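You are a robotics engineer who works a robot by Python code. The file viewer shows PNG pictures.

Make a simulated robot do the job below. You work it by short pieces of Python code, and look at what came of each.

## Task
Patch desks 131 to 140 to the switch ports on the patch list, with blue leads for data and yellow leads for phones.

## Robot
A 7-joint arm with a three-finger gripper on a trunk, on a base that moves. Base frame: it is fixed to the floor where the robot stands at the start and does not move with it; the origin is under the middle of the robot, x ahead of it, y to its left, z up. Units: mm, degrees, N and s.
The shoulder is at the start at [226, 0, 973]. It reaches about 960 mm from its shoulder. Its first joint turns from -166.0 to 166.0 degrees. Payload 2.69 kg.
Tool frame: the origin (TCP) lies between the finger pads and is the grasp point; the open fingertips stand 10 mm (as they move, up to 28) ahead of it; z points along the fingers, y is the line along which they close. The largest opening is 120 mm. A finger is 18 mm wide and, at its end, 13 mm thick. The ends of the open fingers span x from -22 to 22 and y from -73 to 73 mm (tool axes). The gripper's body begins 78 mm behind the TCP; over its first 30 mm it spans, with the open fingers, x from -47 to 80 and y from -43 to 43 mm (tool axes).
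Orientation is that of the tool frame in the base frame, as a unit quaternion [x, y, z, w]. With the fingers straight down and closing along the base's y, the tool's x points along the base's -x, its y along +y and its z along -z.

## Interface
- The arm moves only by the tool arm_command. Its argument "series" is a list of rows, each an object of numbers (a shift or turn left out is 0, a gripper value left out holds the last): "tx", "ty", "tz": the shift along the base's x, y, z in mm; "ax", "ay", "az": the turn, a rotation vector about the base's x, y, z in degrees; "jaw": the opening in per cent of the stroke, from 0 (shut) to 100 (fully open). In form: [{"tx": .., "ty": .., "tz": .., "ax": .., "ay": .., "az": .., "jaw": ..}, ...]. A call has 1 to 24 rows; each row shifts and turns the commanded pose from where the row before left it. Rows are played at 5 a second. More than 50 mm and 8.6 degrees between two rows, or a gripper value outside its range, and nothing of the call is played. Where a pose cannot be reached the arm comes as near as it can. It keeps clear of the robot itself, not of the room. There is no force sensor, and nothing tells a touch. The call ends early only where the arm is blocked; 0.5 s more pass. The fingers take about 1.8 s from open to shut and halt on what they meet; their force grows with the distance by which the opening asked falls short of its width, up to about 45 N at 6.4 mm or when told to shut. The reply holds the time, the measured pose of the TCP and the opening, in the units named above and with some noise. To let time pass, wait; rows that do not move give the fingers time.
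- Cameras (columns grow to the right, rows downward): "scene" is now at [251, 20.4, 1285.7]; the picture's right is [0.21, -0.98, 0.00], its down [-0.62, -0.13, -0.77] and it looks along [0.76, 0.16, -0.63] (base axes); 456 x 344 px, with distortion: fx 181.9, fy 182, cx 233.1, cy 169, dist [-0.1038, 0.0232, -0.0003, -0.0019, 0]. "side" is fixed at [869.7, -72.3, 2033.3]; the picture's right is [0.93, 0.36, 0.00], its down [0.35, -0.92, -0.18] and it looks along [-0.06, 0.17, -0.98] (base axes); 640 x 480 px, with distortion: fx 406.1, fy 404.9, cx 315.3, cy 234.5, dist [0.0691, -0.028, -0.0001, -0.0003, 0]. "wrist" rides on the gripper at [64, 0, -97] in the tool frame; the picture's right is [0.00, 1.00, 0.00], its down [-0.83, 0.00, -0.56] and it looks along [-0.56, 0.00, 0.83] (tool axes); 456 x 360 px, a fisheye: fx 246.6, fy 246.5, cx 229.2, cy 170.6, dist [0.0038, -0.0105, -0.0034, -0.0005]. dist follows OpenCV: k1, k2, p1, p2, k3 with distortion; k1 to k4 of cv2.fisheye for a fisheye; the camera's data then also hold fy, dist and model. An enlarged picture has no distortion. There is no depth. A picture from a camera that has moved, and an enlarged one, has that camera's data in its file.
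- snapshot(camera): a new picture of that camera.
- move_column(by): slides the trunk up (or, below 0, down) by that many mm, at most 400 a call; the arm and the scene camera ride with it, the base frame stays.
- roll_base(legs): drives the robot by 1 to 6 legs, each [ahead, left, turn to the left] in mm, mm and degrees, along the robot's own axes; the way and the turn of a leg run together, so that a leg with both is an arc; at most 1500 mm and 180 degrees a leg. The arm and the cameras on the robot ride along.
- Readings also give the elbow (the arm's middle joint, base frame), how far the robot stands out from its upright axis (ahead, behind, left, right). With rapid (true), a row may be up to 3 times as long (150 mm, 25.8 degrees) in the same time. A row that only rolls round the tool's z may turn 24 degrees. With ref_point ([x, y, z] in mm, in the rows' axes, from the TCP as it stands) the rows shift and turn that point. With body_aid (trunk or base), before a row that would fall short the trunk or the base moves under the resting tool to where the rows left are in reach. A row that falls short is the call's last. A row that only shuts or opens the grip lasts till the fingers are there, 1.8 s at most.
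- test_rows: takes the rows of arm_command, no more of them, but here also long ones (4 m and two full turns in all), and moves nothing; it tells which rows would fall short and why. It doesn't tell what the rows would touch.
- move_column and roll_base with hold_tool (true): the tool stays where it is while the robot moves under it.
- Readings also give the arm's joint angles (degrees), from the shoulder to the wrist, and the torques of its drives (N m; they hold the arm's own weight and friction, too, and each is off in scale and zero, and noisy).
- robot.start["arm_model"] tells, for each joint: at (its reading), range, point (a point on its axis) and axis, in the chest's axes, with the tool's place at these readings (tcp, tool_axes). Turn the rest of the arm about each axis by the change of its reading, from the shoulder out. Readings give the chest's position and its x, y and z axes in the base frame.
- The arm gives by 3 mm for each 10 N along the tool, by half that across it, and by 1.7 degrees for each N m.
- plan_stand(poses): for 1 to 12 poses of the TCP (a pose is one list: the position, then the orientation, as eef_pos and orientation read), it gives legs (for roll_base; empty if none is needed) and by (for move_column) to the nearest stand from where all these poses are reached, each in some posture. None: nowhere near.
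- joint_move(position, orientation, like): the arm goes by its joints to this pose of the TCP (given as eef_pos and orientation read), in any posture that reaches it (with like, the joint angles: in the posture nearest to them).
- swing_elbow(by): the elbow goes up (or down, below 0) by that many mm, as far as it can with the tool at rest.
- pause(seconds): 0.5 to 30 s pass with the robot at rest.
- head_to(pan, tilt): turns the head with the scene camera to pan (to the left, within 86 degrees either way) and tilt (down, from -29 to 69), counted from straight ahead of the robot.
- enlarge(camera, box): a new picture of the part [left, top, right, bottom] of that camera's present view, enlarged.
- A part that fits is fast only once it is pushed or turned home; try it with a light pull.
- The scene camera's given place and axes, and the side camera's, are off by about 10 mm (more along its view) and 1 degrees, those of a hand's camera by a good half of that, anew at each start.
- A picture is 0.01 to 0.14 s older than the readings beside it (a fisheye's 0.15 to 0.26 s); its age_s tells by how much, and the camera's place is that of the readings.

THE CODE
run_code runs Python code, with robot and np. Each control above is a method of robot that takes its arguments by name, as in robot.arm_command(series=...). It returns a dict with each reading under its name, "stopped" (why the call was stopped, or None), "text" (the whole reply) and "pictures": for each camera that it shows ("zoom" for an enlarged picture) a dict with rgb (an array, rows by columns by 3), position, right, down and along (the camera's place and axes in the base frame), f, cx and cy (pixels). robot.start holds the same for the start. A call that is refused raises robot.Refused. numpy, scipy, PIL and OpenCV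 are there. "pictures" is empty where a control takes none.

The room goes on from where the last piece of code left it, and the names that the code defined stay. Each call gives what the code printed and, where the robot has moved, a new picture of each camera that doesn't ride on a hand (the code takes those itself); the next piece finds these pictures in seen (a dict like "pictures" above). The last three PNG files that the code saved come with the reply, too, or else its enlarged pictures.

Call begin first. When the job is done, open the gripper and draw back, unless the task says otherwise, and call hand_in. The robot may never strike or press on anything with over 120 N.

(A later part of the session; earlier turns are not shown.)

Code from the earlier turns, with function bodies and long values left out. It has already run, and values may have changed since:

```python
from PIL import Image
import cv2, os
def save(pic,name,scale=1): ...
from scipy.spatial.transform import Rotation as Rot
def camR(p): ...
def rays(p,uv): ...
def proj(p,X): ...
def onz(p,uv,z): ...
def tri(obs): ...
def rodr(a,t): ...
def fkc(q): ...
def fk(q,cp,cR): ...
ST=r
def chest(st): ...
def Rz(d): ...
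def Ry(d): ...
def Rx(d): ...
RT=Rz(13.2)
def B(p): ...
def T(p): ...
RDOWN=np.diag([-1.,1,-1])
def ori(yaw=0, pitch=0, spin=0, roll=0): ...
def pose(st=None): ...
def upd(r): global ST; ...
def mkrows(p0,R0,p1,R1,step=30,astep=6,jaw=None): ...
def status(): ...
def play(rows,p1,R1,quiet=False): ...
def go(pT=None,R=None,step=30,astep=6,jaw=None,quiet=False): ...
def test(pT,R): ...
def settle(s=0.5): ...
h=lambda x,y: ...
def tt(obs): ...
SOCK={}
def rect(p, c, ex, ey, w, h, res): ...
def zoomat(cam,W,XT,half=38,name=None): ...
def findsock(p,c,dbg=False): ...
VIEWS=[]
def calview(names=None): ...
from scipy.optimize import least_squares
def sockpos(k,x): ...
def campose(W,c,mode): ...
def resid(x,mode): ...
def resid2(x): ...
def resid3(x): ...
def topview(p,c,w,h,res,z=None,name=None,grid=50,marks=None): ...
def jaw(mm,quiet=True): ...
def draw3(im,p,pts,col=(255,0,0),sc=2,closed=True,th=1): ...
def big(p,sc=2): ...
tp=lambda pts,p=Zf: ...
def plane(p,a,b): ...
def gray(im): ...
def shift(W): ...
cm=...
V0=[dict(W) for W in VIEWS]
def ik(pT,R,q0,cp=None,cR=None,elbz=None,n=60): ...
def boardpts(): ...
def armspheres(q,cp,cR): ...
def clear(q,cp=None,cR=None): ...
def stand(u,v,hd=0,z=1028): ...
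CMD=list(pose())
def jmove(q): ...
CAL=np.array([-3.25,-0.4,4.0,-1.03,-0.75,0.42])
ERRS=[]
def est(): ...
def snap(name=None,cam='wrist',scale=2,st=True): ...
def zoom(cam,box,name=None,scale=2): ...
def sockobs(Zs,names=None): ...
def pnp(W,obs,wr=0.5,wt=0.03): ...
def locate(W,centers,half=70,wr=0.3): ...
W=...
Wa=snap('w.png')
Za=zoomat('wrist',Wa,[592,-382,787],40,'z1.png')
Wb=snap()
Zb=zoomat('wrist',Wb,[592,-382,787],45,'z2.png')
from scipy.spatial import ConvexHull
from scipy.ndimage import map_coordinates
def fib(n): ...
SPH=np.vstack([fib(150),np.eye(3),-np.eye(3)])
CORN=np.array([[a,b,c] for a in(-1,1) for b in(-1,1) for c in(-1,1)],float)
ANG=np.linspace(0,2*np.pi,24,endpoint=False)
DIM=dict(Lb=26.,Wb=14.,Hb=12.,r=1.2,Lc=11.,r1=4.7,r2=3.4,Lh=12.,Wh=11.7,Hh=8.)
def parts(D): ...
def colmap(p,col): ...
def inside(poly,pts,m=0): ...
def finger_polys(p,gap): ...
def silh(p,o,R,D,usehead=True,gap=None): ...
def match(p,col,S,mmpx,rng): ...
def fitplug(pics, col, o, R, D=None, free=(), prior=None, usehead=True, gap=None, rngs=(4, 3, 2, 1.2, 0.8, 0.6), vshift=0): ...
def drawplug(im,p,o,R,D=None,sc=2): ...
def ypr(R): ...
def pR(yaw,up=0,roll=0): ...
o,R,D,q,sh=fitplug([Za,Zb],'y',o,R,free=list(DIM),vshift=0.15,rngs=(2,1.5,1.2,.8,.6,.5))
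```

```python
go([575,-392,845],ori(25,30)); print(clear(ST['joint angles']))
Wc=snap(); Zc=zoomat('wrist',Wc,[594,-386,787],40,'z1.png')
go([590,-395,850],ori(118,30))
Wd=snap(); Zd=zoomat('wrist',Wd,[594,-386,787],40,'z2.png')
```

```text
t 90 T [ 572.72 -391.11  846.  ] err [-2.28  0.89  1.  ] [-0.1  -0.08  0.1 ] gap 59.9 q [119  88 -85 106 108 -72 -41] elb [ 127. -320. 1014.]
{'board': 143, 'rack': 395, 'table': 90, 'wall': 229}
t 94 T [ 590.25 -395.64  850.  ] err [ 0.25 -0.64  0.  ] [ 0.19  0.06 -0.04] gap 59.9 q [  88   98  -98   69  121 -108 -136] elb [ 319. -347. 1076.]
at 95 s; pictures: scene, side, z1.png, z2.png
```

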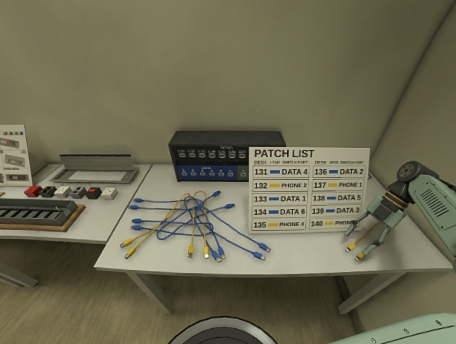

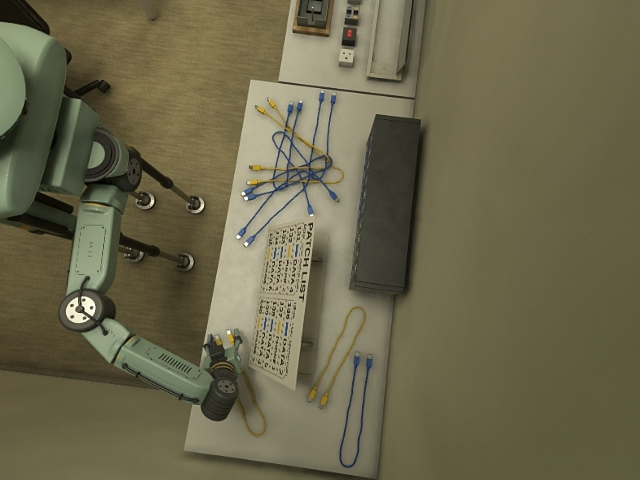

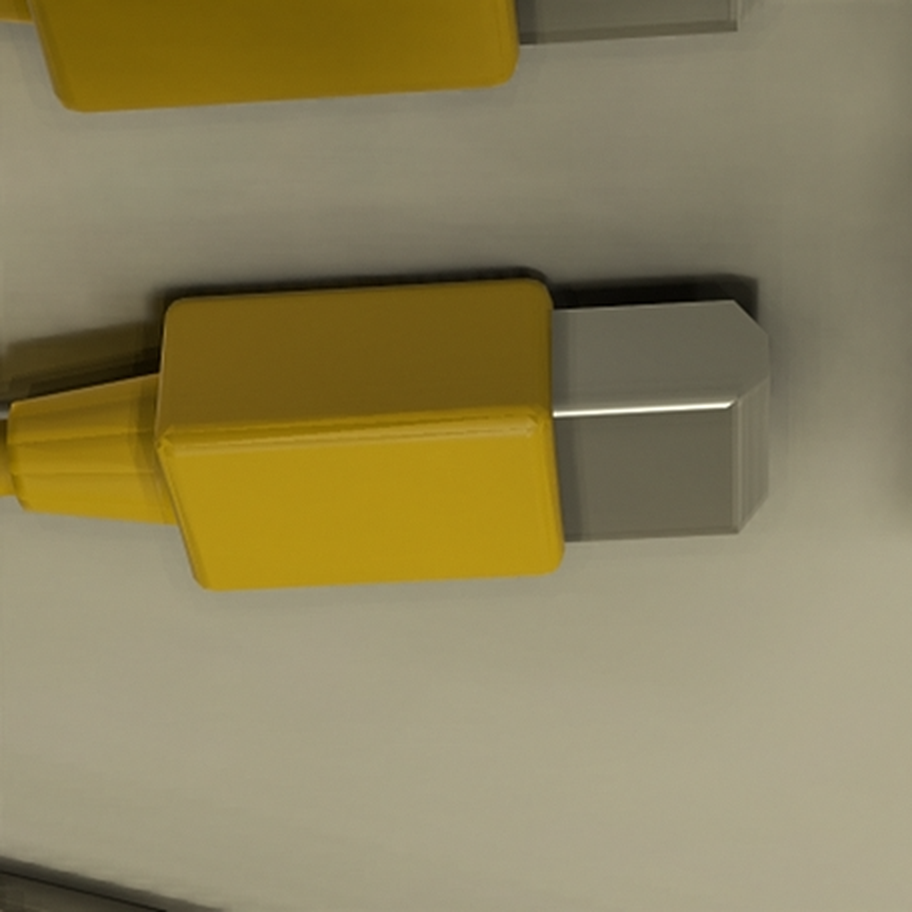

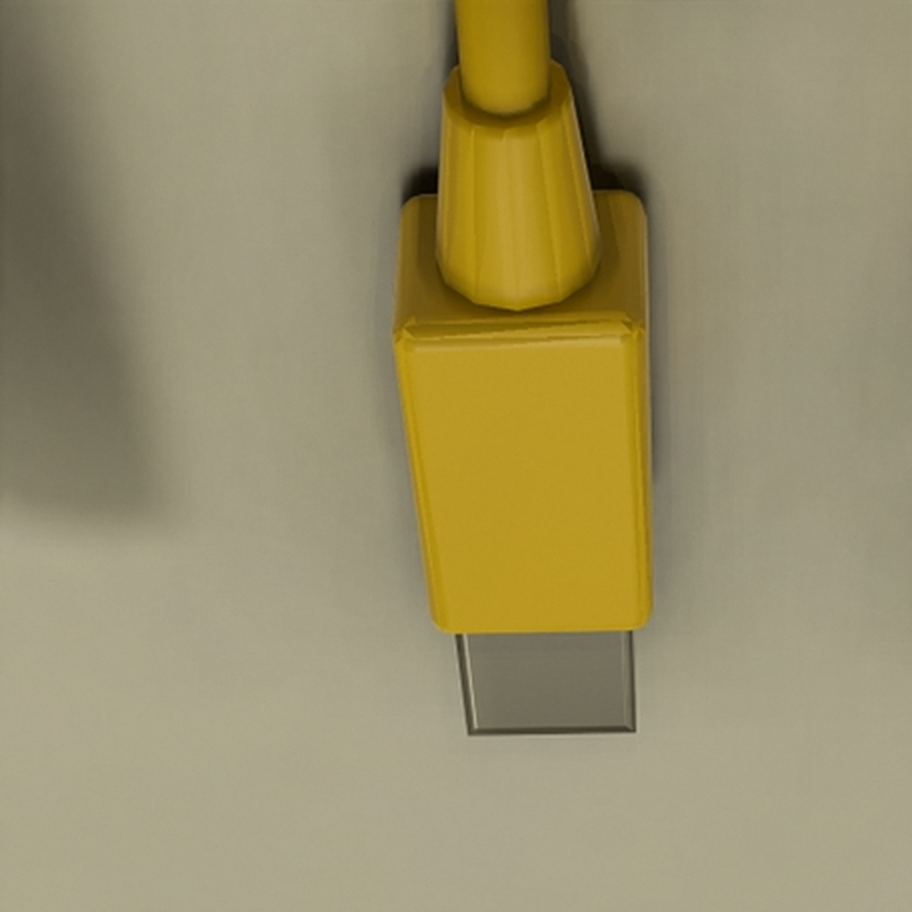

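```python
def parts(D):
    body=(CORN[:,None]*(np.array([D['Lb'],D['Wb'],D['Hb']])/2-D['r'])+SPH[None]*D['r']).reshape(-1,3)+[-D['Lb']/2,0,0]
    boot=np.vstack([np.c_[np.full(24,-D['Lb']),D['r1']*np.cos(ANG),D['r1']*np.sin(ANG)],np.c_[np.full(24,-D['Lb']-D['Lc']),D['r2']*np.cos(ANG),D['r2']*np.sin(ANG)]])
    head=np.vstack([CORN*np.array([D['Lh'],D['Wh'],D['Hh']])/2+[D['Lh']/2,0,0],CORN[4:]*[D['Lh']+2,D['Wh']/2-2,D['Hh']/2-2]])
    cab=np.vstack([np.c_[np.full(24,x),2.6*np.cos(ANG),2.6*np.sin(ANG)] for x in(-D['Lb']-D['Lc']+1,-D['Lb']-D['Lc']-8)])
    return [body,boot,head,cab]
DIM=dict(Lb=24.,Wb=14.,Hb=12.,r=1.2,Lc=10.,r1=4.5,r2=3.2,Lh=12.,Wh=11.6,Hh=8.)
PS=[Za,Zb,Zc,Zd]
o=tri([(Za,(246,262)),(Zb,(265,249)),(Zc,(279,246)),(Zd,(271,316))]); print(T(o[0]),o[1]); o=o[0]-[0,0,6]
o,R,D,q,sh=fitplug(PS,'y',o,pR(120.5),vshift=0.15); print(T(o),ypr(R),q,sh)
o,R,D,q,sh=fitplug(PS,'y',o,R,free=list(DIM),vshift=0.15,rngs=(3,2,1.5,1.2,.8,.6,.5,.4)); print(T(o),ypr(R),{k:round(float(v),2) for k,v in D.items()},q,T(sh))
Image.fromarray(np.hstack([drawplug(big(Zc),Zc,o+sh[2],R,D)[:,:800],drawplug(big(Zd),Zd,o+sh[3],R,D)[:,350:700]])[:780]).save('t1.png')
```

```text
[ 588.14 -382.62  790.5 ] [1.5, 0.58, 0.38, 0.95]
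[ 589.32 -382.42  783.96] [120.33  -0.23   0.22] (568, 0.075) [[ 0.    0.    0.  ]
 [-1.56  0.06 -0.68]
 [-2.56 -0.13  1.82]
 [-3.37  1.64 -0.77]]
[ 589.34 -382.47  783.92] [120.37  -0.72   0.05] {'Lb': 23.76, 'Wb': 14.05, 'Hb': 12.98, 'r': 1.67, 'Lc': 9.94, 'r1': 4.5, 'r2': 3.13, 'Lh': 10.47, 'Wh': 10.4, 'Hh': 9.22} (600, 0.052) [[ 0.    0.    0.  ]
 [-2.   -0.3   0.79]
 [-0.46  0.92 -0.11]
 [-2.72  1.99 -0.51]]
at 95 s; pictures: t1.png
```

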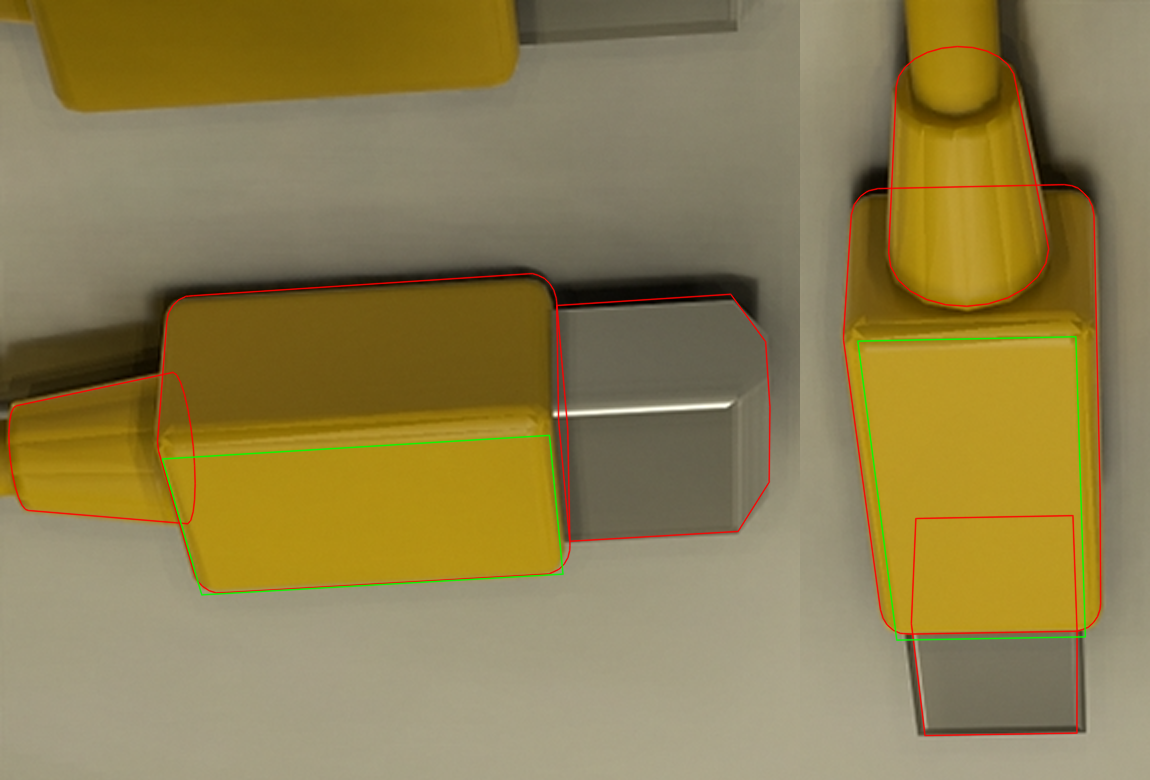

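```python
def colmap(p,col):
    k='cl'+col
    if k not in p:
        im=cv2.GaussianBlur(np.asarray(p['rgb']).astype(np.float32),(0,0),0.6)
        c=(im[...,2]-0.85*im[...,0]) if col=='b' else (im[...,0]-1.3*im[...,2])
        p[k]=c/(150 if col=='b' else 250); p['g']=im.mean(2)/150
    return p[k]
DIM=dict(Lb=23.6,Wb=14.,Hb=12.,r=1.2,Lc=10.,r1=4.5,r2=3.2,Lh=11.,Wh=11.6,Hh=8.)
o,R,D,q,sh=fitplug(PS,'y',o,R,D=DIM,free=['Lb','Wb','Hb','r','Lc','r1','r2','Lh','Hh'],vshift=0.05,rngs=(2,1.5,1.2,.8,.6,.5,.4,.3),prior=lambda o,R:np.array([(o[2]-785.5)*0.3])); print(T(o),ypr(R),{k:round(float(v),2) for k,v in D.items()},q,T(sh))
Image.fromarray(np.hstack([drawplug(big(Zc),Zc,o+sh[2],R,D)[:,:800],drawplug(big(Zd),Zd,o+sh[3],R,D)[:,350:700]])[:780]).save('t1.png')
PL=[(W,camR(W)@(o+s-W['position'])) for W,s in zip((Wa,Wb,Wc,Wd),sh)]
def res4(x):
    out=[resid3(x[:10])*0.4]
    for W,v in PL:
        oo,Rr=campose(W,x[4:10],'tcp'); d=v/np.linalg.norm(v); w=Rr@(x[10:13]-oo); out.append(w-d*np.linalg.norm(w))
    return np.concatenate(out)
for W,W0,(p,R_) in zip(VIEWS,V0,cm): W['tcp']=0.6*B(np.array(p)+[-2.3,-0.2,0.4])+0.4*W0['tcp']
s=least_squares(res4,np.r_[928,233,828,0,CAL,o]); print(s.x[:10],T(s.x[10:]),s.fun[-12:].reshape(4,3),np.sqrt(np.mean(s.fun[:-12]**2)*3)/0.4)
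```

```text
[ 589.68 -382.93  785.33] [120.28  -0.23  -0.25] {'Lb': 23.5, 'Wb': 14.11, 'Hb': 12.21, 'r': 1.45, 'Lc': 9.86, 'r1': 4.59, 'r2': 3.23, 'Lh': 10.88, 'Wh': 11.6, 'Hh': 7.79} (610, 0.025) [[ 0.    0.    0.  ]
 [-1.92  0.36 -1.15]
 [-0.35  1.22 -1.49]
 [-2.93  2.24 -1.44]]
[928.29 234.5  827.1    0.39  -3.88  -0.7    2.24  -1.    -0.88   0.48] [ 588.14 -382.33  786.91] [[ 1.01  0.56  0.26]
 [-0.39  0.28  0.05]
 [-0.06  0.12  0.04]
 [-0.49 -0.52 -0.2 ]] 0.48373535869998596
at 95 s; pictures: t1.png
```

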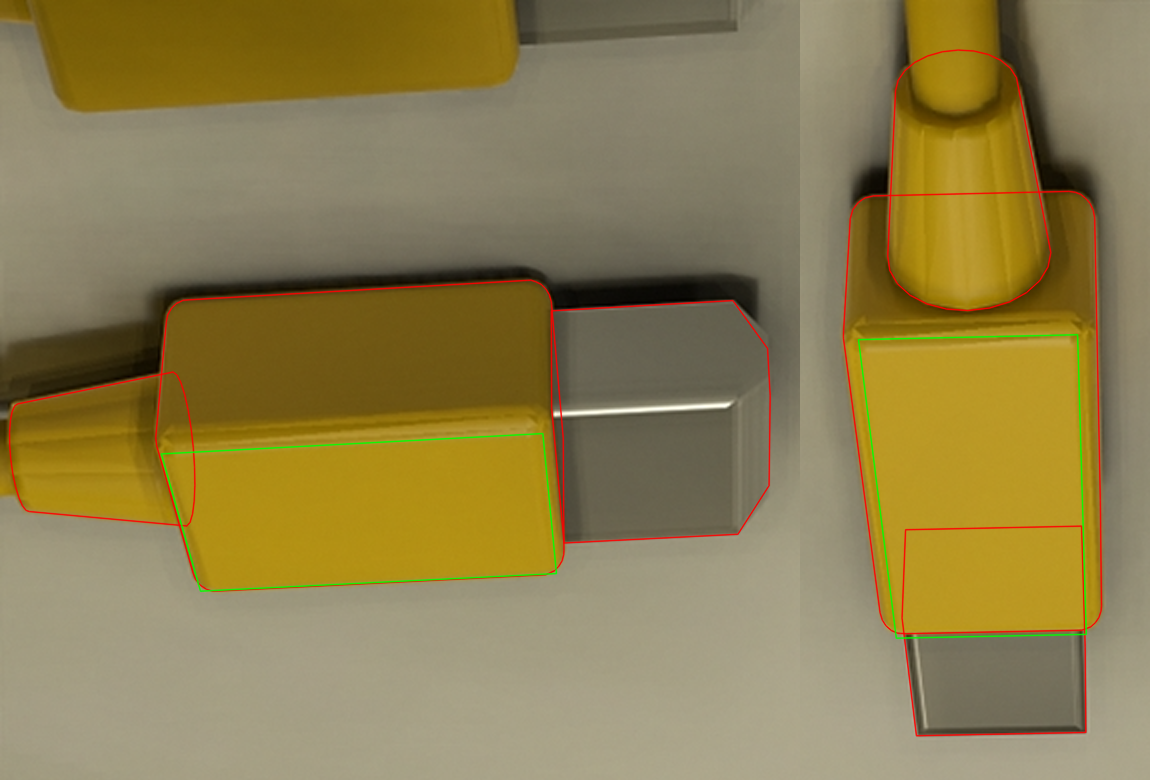

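```python
CAL=s.x[4:10].copy(); GRID=np.r_[s.x[:4],100,-8,16,0,42]; ZT=780.5
for k in SOCK: SOCK[k]=sockpos(k,GRID)
def refix(Z,W):
    oo,Rr=campose(W,CAL,'tcp'); R=camR(Z)@camR(W).T@Rr
    Z2=dict(Z); Z2['position']=oo; Z2['right'],Z2['down'],Z2['along']=R; return Z2
PS2=[refix(Z,W) for Z,W in zip(PS,(Wa,Wb,Wc,Wd))]
o,R,D,q,sh=fitplug(PS2,'y',s.x[10:],R,D=D,free=['Lb','Wb','Hb','r','Lc','r1','r2','Lh','Hh','Wh'],vshift=0.05,rngs=(3,2,1.2,.8,.6,.5,.4,.3)); print(T(o),ypr(R),{k:round(float(v),2) for k,v in D.items()},q,T(sh))
DIM={k:float(v) for k,v in D.items()}
def graspose(oT,yaw,pitch,back=23.5,ztip=None,roll=0):
    # oT: centre of the plug body's front face (table frame). The tool axis crosses plug level `back` mm behind it.
    R=ori(yaw,pitch,roll=roll); Rt=RT.T@R; d=Rz(yaw)@np.array([1.,0,0])
    c=np.array(oT)-d*back; z=Rt[:,2]
    low=max(-(Rt@np.array([x,y,28.]))[2] for x in(-22,22) for y in ((-7,20) if roll else (0,)))
    zt=(ZT+0.3 if ztip is None else ztip)+low
    s=(zt-c[2])/(-z[2]); return c-z*s,R
g,Rg=graspose(T(o),ypr(R)[0],13); print(g)
jaw(30)
go(g+[0,0,30],Rg); W=snap(); Z=zoomat('wrist',W,T(o)-[-6,10,0],42)
o,R,_,q,_=fitplug([Z],'y',o,R,gap=ST['finger_gap'],prior=lambda o,R:np.array([(o[2]-ZT-6)*0.3])); print(T(o),ypr(R),q)
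Image.fromarray(drawplug(big(Z),Z,o,R)).save('t1.png')
```

```text
[ 589.2  -382.16  785.72] [120.4   -0.22  -0.25] {'Lb': 23.64, 'Wb': 14.21, 'Hb': 12.28, 'r': 1.45, 'Lc': 10.18, 'r1': 4.61, 'r2': 3.22, 'Lh': 10.93, 'Wh': 11.61, 'Hh': 7.91} (612, 0.026) [[ 0.    0.    0.  ]
 [-1.1   0.41 -0.65]
 [ 0.48  0.67 -0.65]
 [-2.66  1.92 -0.71]]
[ 604.28 -407.87  813.03]
t 98 T [ 602.96 -410.64  843.5 ] err [-1.32 -2.77  0.47] [-0.14  0.08  0.2 ] gap 29.7 q [  93  102  -97   82  112  -94 -133] elb [ 284. -343. 1096.]
[ 588.53 -381.14  785.19] [120.43  -0.89  -0.1 ] (139, 0.032)
at 98 s; pictures: scene, side, t1.png
```

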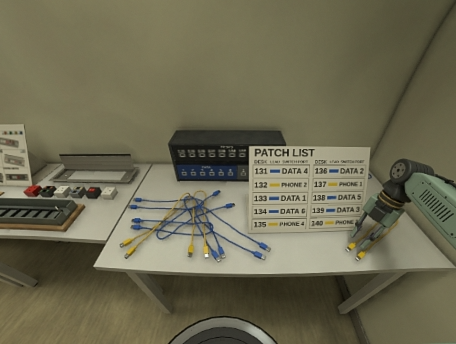

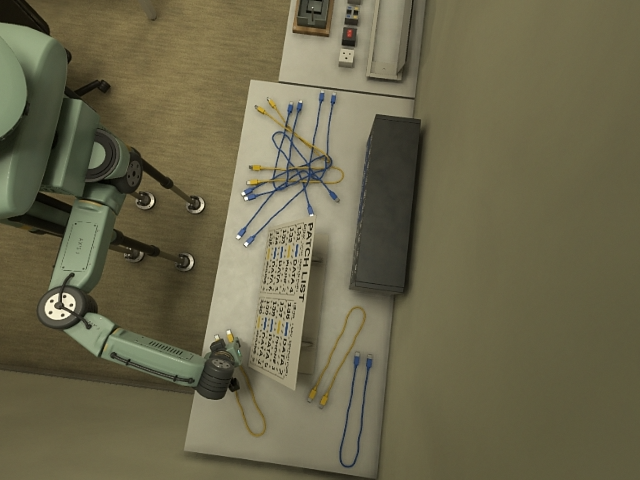

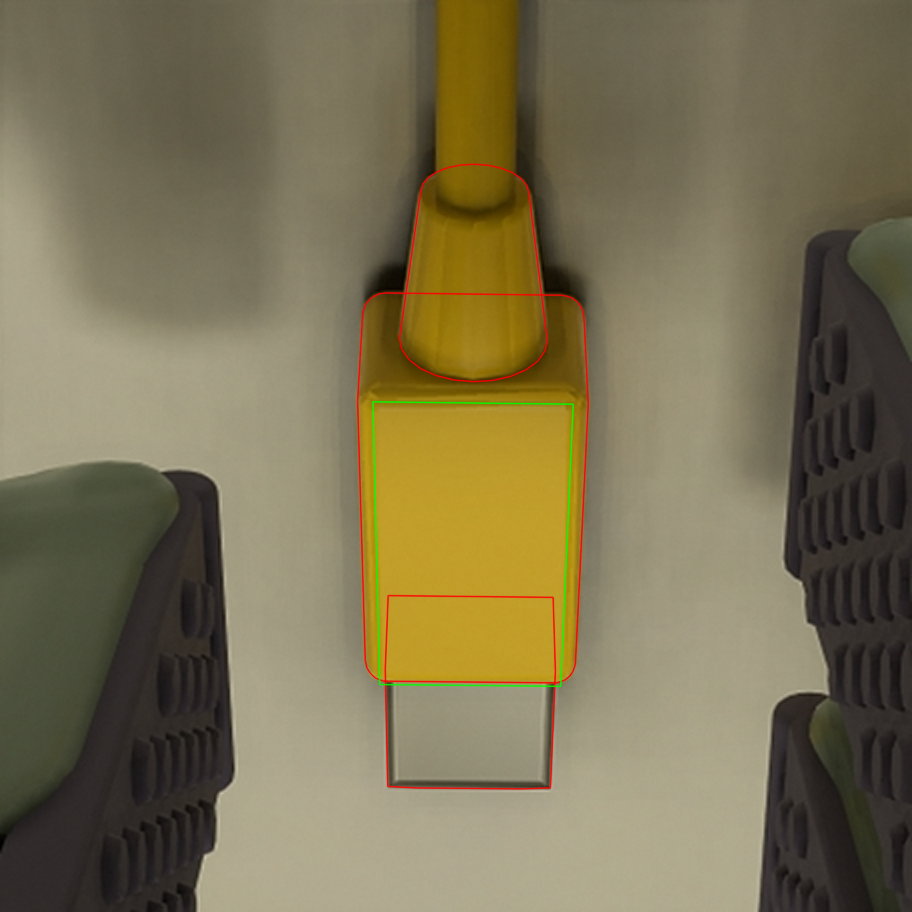

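```python
def off(): return T(np.mean(ERRS[-4:],0))
def inhand(col,oT=None,RTl=None,name=None,half=42,wprior=0.05):
    # returns plug pose in tool frame
    W=snap(); oT=np.array([-22.8,0,22.]) if oT is None else oT
    RTl=RDOWN.T@Ry(13) if RTl is None else RTl
    o=W['tcp']+W['tR']@oT; R=W['tR']@RTl
    Z=zoomat('wrist',W,T(o-R[:,0]*11),half); o0=o.copy()
    o,R,_,q,_=fitplug([Z],col,o,R,gap=ST['finger_gap']+1.0,prior=lambda o,R:(o-o0)*wprior)
    if name: Image.fromarray(drawplug(big(Z),Z,o,R)).save(name)
    ot=(o-W['tcp'])@W['tR']; Rt=W['tR'].T@R
    print('inhand',ot,'world ypr',ypr(R),q,'gap',ST['finger_gap'])
    return ot,Rt,W,Z
g,Rg=graspose(T(o),ypr(R)[0],13); print(off())
go(g-off(),Rg,step=10); settle(); print(ST['joint torques'])
print(jaw(0)); 
ot=(o-B(g))@Rg; Rt=Rg.T@R; print(ot)
H=inhand('y',ot,Rt,'t1.png')
go(g-off()+[0,0,40],step=10)
H=inhand('y',H[0],H[1],'t2.png')
```

```text
[-0.97 -0.27  0.87]
t 99 T [ 603.02 -406.44  813.8 ] err [-1.63  0.24  1.64] [-0.16  0.24  0.19] gap 29.7 q [  93   99  -99   83  110  -91 -132] elb [ 288. -351. 1081.]
[0.85, 17.16, 9.97, -2.52, 0.33, -0.32, 0.0]
14.8
[-22.9   -0.    33.86]
inhand [-22.95   0.82  34.43] world ypr [120.65   0.47   1.19] (131, 0.076) gap 14.8
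t 103 T [ 604.53 -407.    852.9 ] err [-0.32 -0.62  0.72] [-0.14  0.08  0.17] gap 14.8 q [  93  102  -96   82  113  -95 -132] elb [ 287. -345. 1099.]
inhand [-22.9    0.78  34.38] world ypr [120.42   0.26   1.14] (130, 0.081) gap 14.8
at 103 s; pictures: scene, side, t1.png, t2.png
```

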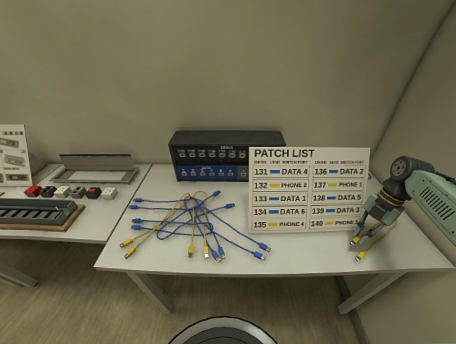

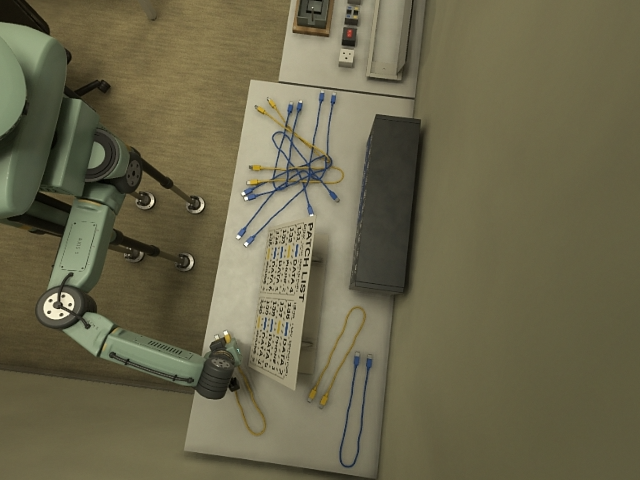

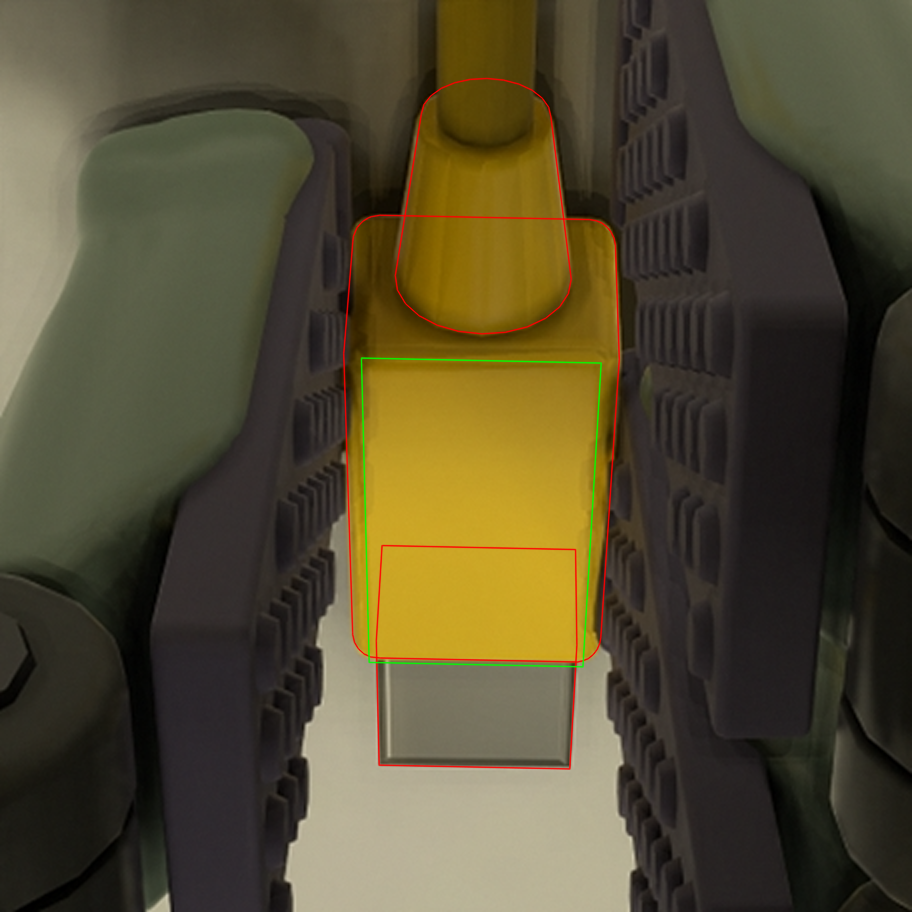

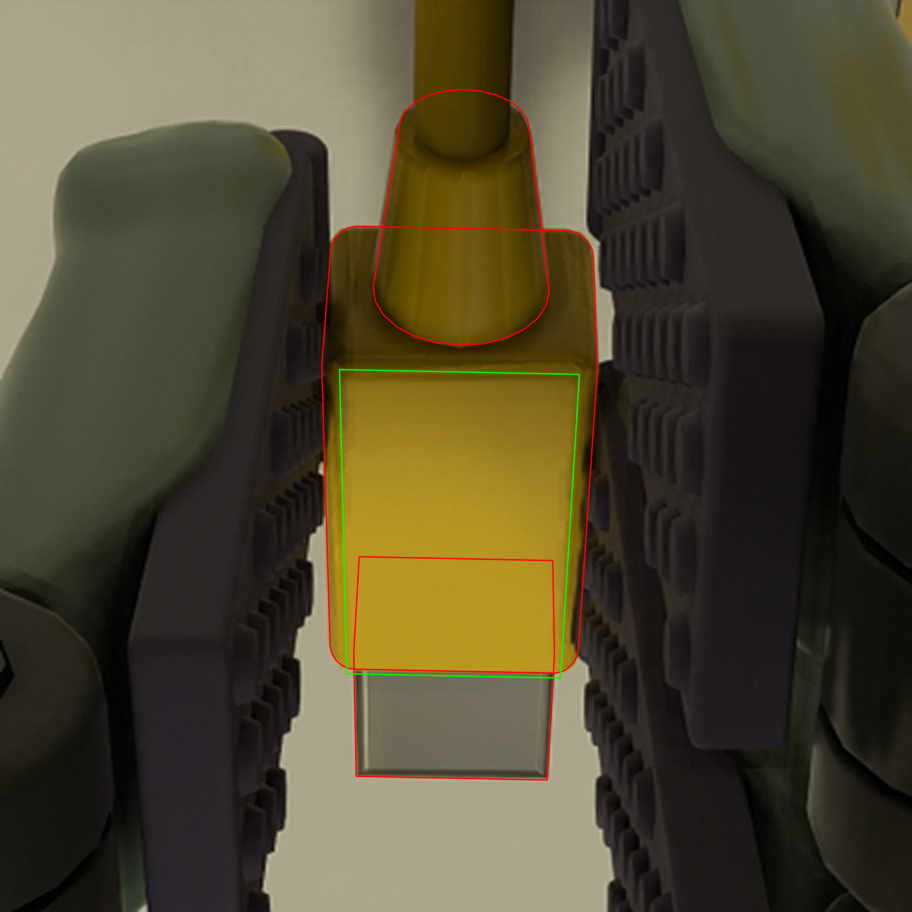

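```python
def sideview(name='t1.png',c=(790,-130),w=1160,hh=580,res=1.0,box=None,z=None):
    S=snap(cam='side'); cs=np.array([[c[0]+a*hh/2,c[1]+b*w/2,ZT] for a in(-1,1) for b in(-1,1)]); uv=proj(S,B(cs))
    lo=np.maximum(uv.min(0),0); hi=np.minimum(uv.max(0),[639,479])
    Z=zoom('side',[lo[0],lo[1],hi[0],hi[1]]); topview(Z,c,w,hh,res,name=name,z=z); return Z
def sceneview(name='t2.png',c=(720,100),w=700,hh=420,scale=2):
    S=snap(cam='scene'); cs=np.array([[c[0]+a*hh/2,c[1]+b*w/2,ZT] for a in(-1,1) for b in(-1,1)]+[[930,c[1],1000]]); uv=proj(S,B(cs))
    lo=np.maximum(uv.min(0),0); hi=np.minimum(uv.max(0),[455,343]); return zoom('scene',[lo[0],lo[1],hi[0],hi[1]],name,scale)
go([610,-290,853],ori(95,13),step=15,astep=3); sideview('t1.png',(680,-380),660,360,0.8)
go([612,-180,853],ori(90,13),step=15); sideview('t2.png',(680,-380),660,360,0.8)
sceneview('t3.png',(640,-350),600,260);
```

```text
t 105 T [ 608.13 -290.95  854.2 ] err [-1.87 -0.95  1.2 ] [0.   0.05 0.07] gap 14.8 q [ 99 106 -94 105 118 -82 -92] elb [ 252. -336. 1124.]
t 108 T [ 609.97 -181.07  852.4 ] err [-2.03 -1.07 -0.6 ] [0.01 0.03 0.13] gap 14.8 q [ 97 107 -91 120 117 -76 -70] elb [ 271. -339. 1130.]
at 108 s; pictures: scene, side, t1.png, t2.png, t3.png
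```

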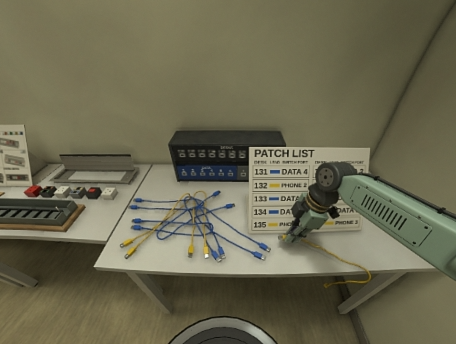

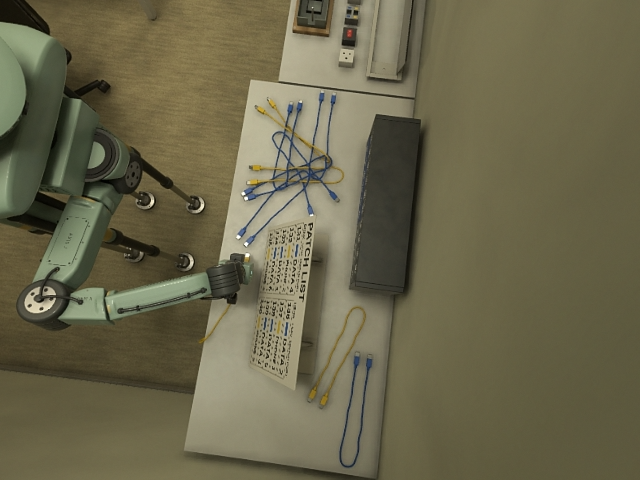

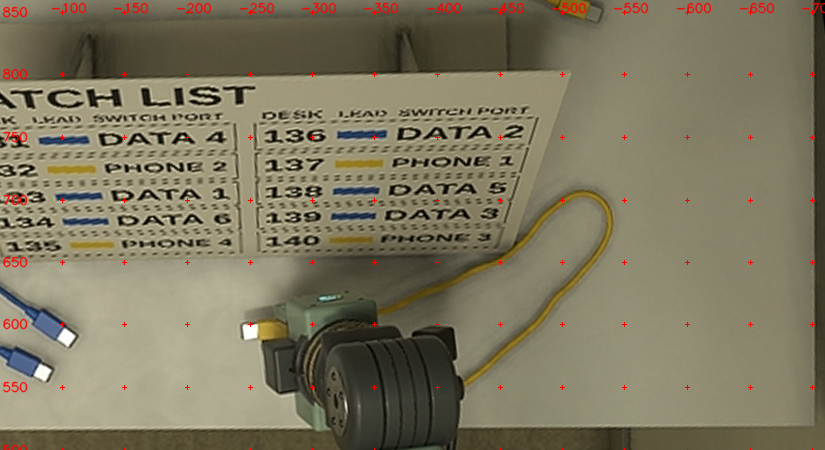

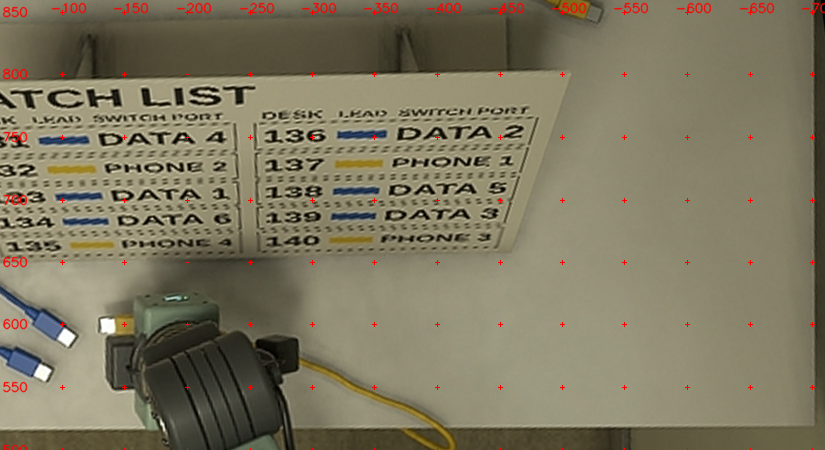

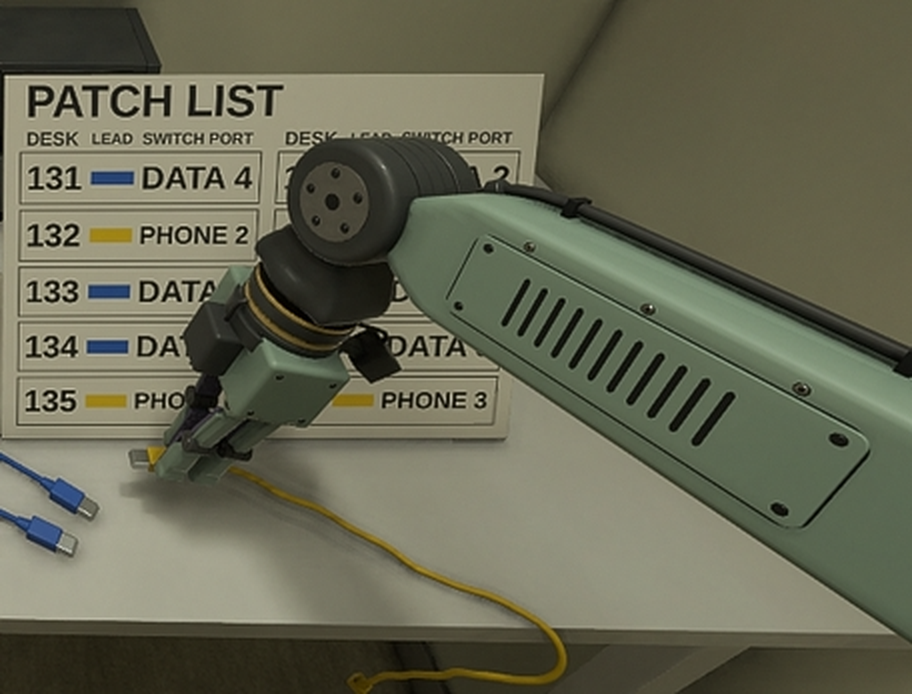

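```python
go([600,-180,960],step=15); settle(1); Z=zoom('scene',[260,140,420,330],'t1.png',1.5)
go([600,-200,1080],step=15); settle(2); Z=zoom('scene',[260,100,420,290],'t2.png',1.5)
print(clear(ST['joint angles']))
```

```text
t 114 T [ 598.83 -182.16  960.9 ] err [-1.17 -2.16  0.9 ] [0.01 0.03 0.13] gap 14.8 q [100 110 -76 116 126 -89 -70] elb [ 254. -327. 1156.]
t 118 T [ 597.97 -201.57 1081.9 ] err [-2.03 -1.57  1.9 ] [0.01 0.03 0.13] gap 14.8 q [  96  111  -63  102  131 -106  -69] elb [ 270. -325. 1172.]
{'board': 205, 'rack': 323, 'table': 323, 'wall': 320}
at 119 s; pictures: scene, side, t1.png, t2.png
```

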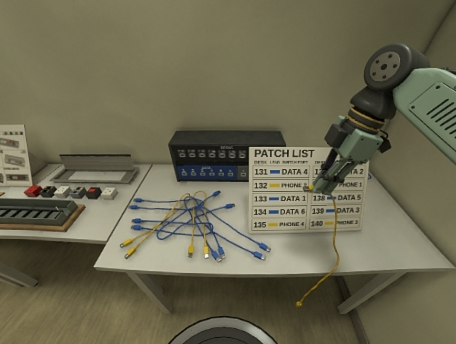

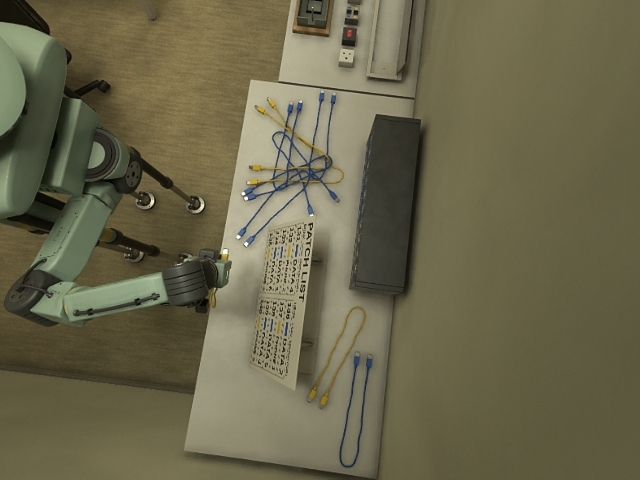

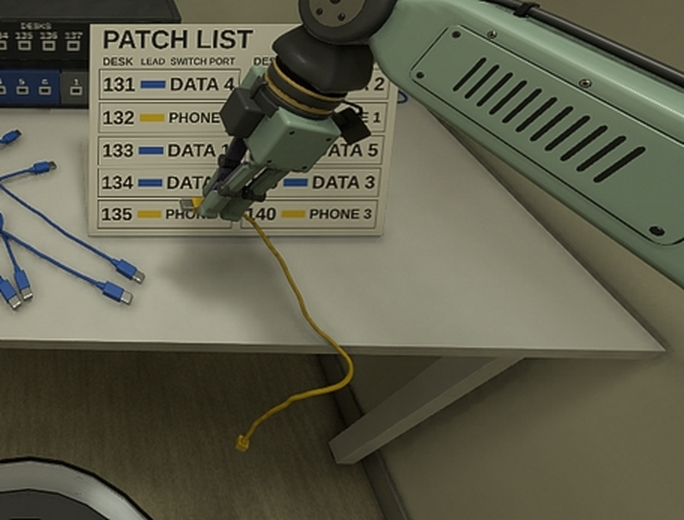

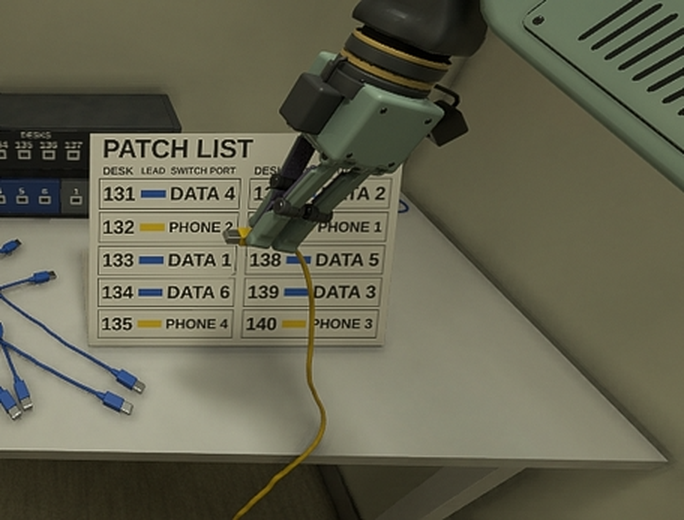

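```python
print(test([600,-300,1330],ori(0,55)))
go([590,-260,1180],ori(30,30),step=15,astep=4); go([590,-300,1340],ori(0,55),step=15,astep=4); print(clear(ST['joint angles'])); settle(2)
Z=zoom('scene',[250,60,456,320],'t1.png',2)
sideview('t2.png',(640,-380),660,360,0.8);
```

```text
every row is in reach
t 123 T [ 586.97 -260.31 1180.6 ] err [-3.03 -0.31  0.6 ] [ 0.05 -0.07  0.21] gap 14.8 q [109 110 -51  97 132 -95 -22] elb [ 193. -311. 1170.]
t 126 T [ 586.98 -299.66 1339.9 ] err [-3.02  0.34 -0.1 ] [ 0.13 -0.16 -0.05] gap 14.8 q [109 110 -33  91 117 -87   6] elb [ 182. -304. 1177.]
{'board': 413, 'rack': 527, 'table': 342, 'wall': 337}
at 128 s; pictures: scene, side, t1.png, t2.png
```

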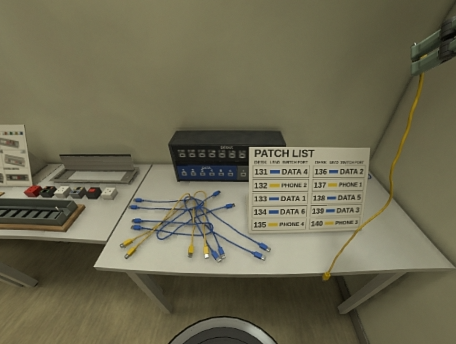

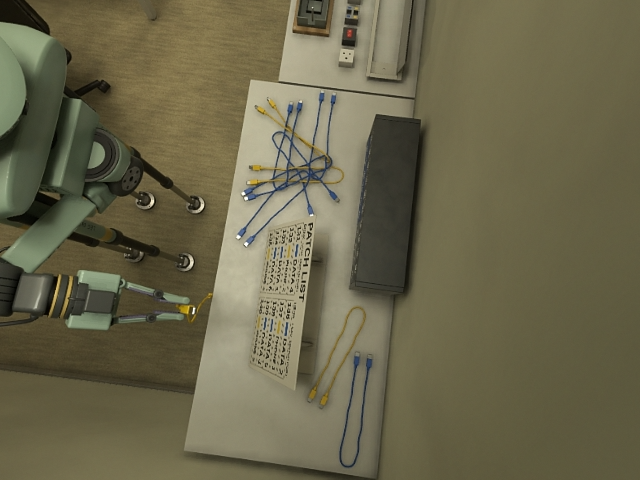

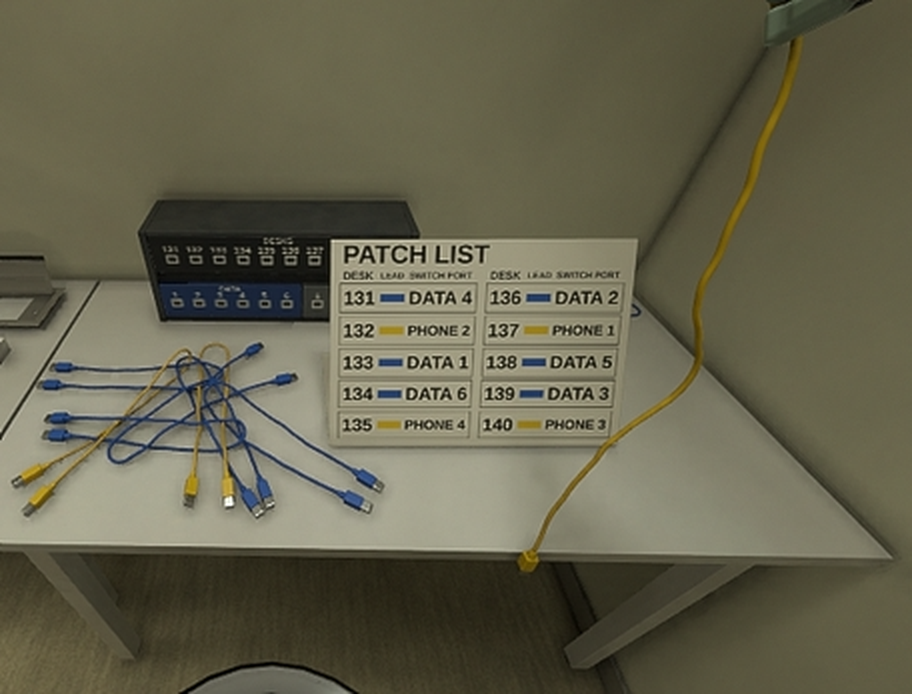

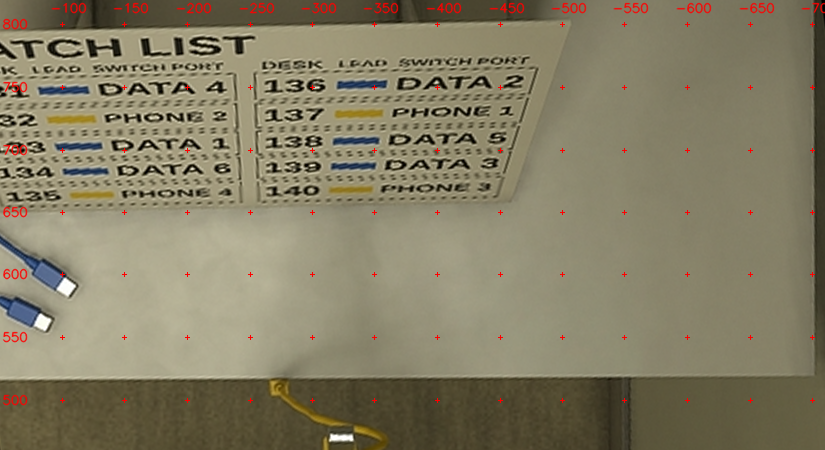

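```python
go([590,-300,1375],step=10); go([660,-270,1375],step=8); settle(3)
def trip(col='y'):
    a=zoom('scene',[270,130,456,316],'t1.png',1.5); b=sideview('t2.png',(640,-380),660,360,0.8); return a,b
trip();
```

```text
t 130 T [ 587.75 -299.01 1374.7 ] err [-2.25  0.99 -0.3 ] [ 0.14 -0.06 -0.05] gap 14.8 q [101 112 -27  83 110 -95   7] elb [ 226. -310. 1192.]
t 132 T [ 656.78 -270.52 1374.7 ] err [-3.22 -0.52 -0.3 ] [ 0.04 -0.04 -0.1 ] gap 14.8 q [ 89 112 -29  82 101 -96  12] elb [ 294. -314. 1194.]
at 135 s; pictures: scene, side, t1.png, t2.png
```

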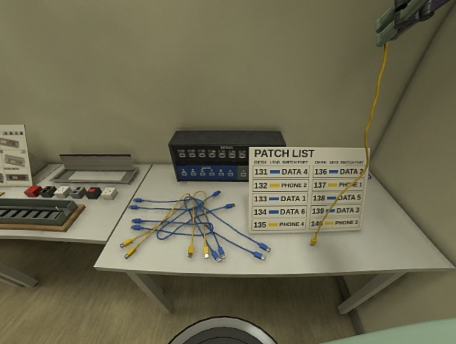

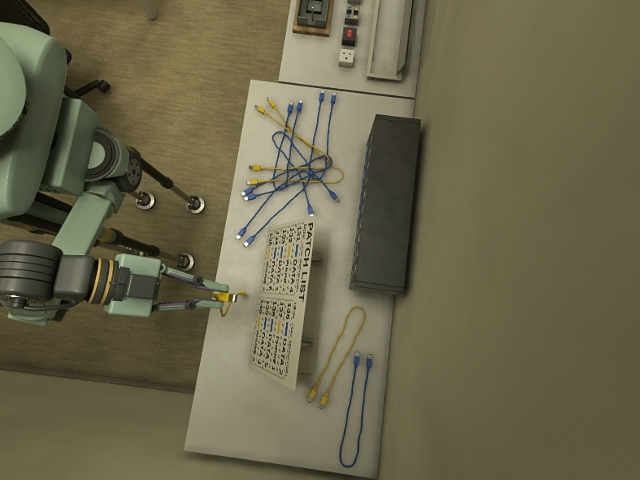

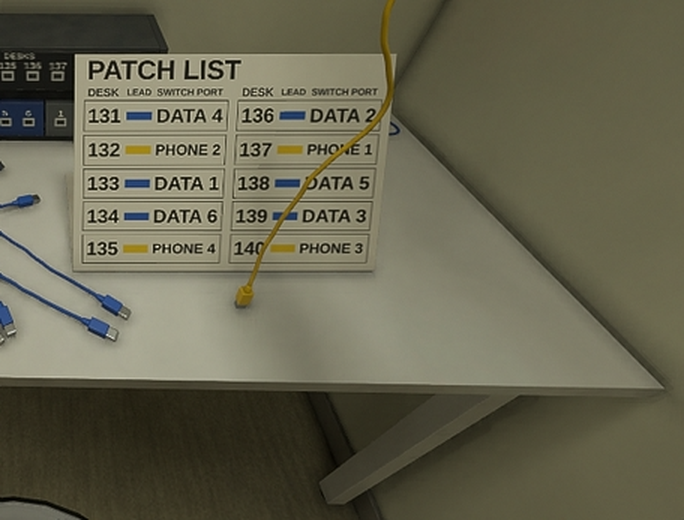

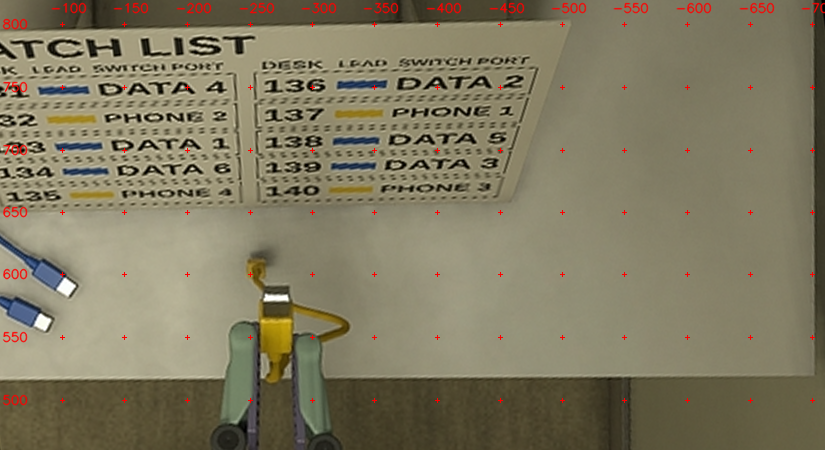

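```python
go([660,-310,1310],step=10); go([650,-400,1190],ori(15,45),step=12,astep=3); settle(); 
a=zoom('scene',[270,130,456,316]); save(a,'t3.png',1.5)
go([635,-380,1040],ori(55,25),step=12,astep=3); print(clear(ST['joint angles'])); settle(); trip();
```

```text
t 140 T [ 656.49 -310.72 1309.5 ] err [-3.51 -0.72 -0.5 ] [ 0.18 -0.16 -0.15] gap 14.8 q [ 91 102 -30  90  98 -94  10] elb [ 281. -337. 1132.]
t 143 T [ 646.44 -401.32 1189.2 ] err [-3.56 -1.32 -0.8 ] [ 0.26 -0.04 -0.42] gap 14.8 q [  91   92  -35   80  100 -102  -18] elb [ 284. -349. 1070.]
t 147 T [ 631.41 -378.69 1039.  ] err [-3.59  1.31 -1.  ] [ 0.13 -0.03 -0.16] gap 14.8 q [  96   99  -66   78  119 -104  -61] elb [ 266. -347. 1101.]
{'board': 177, 'rack': 350, 'table': 286, 'wall': 208}
at 147 s; pictures: scene, side, t3.png, t1.png, t2.png
```

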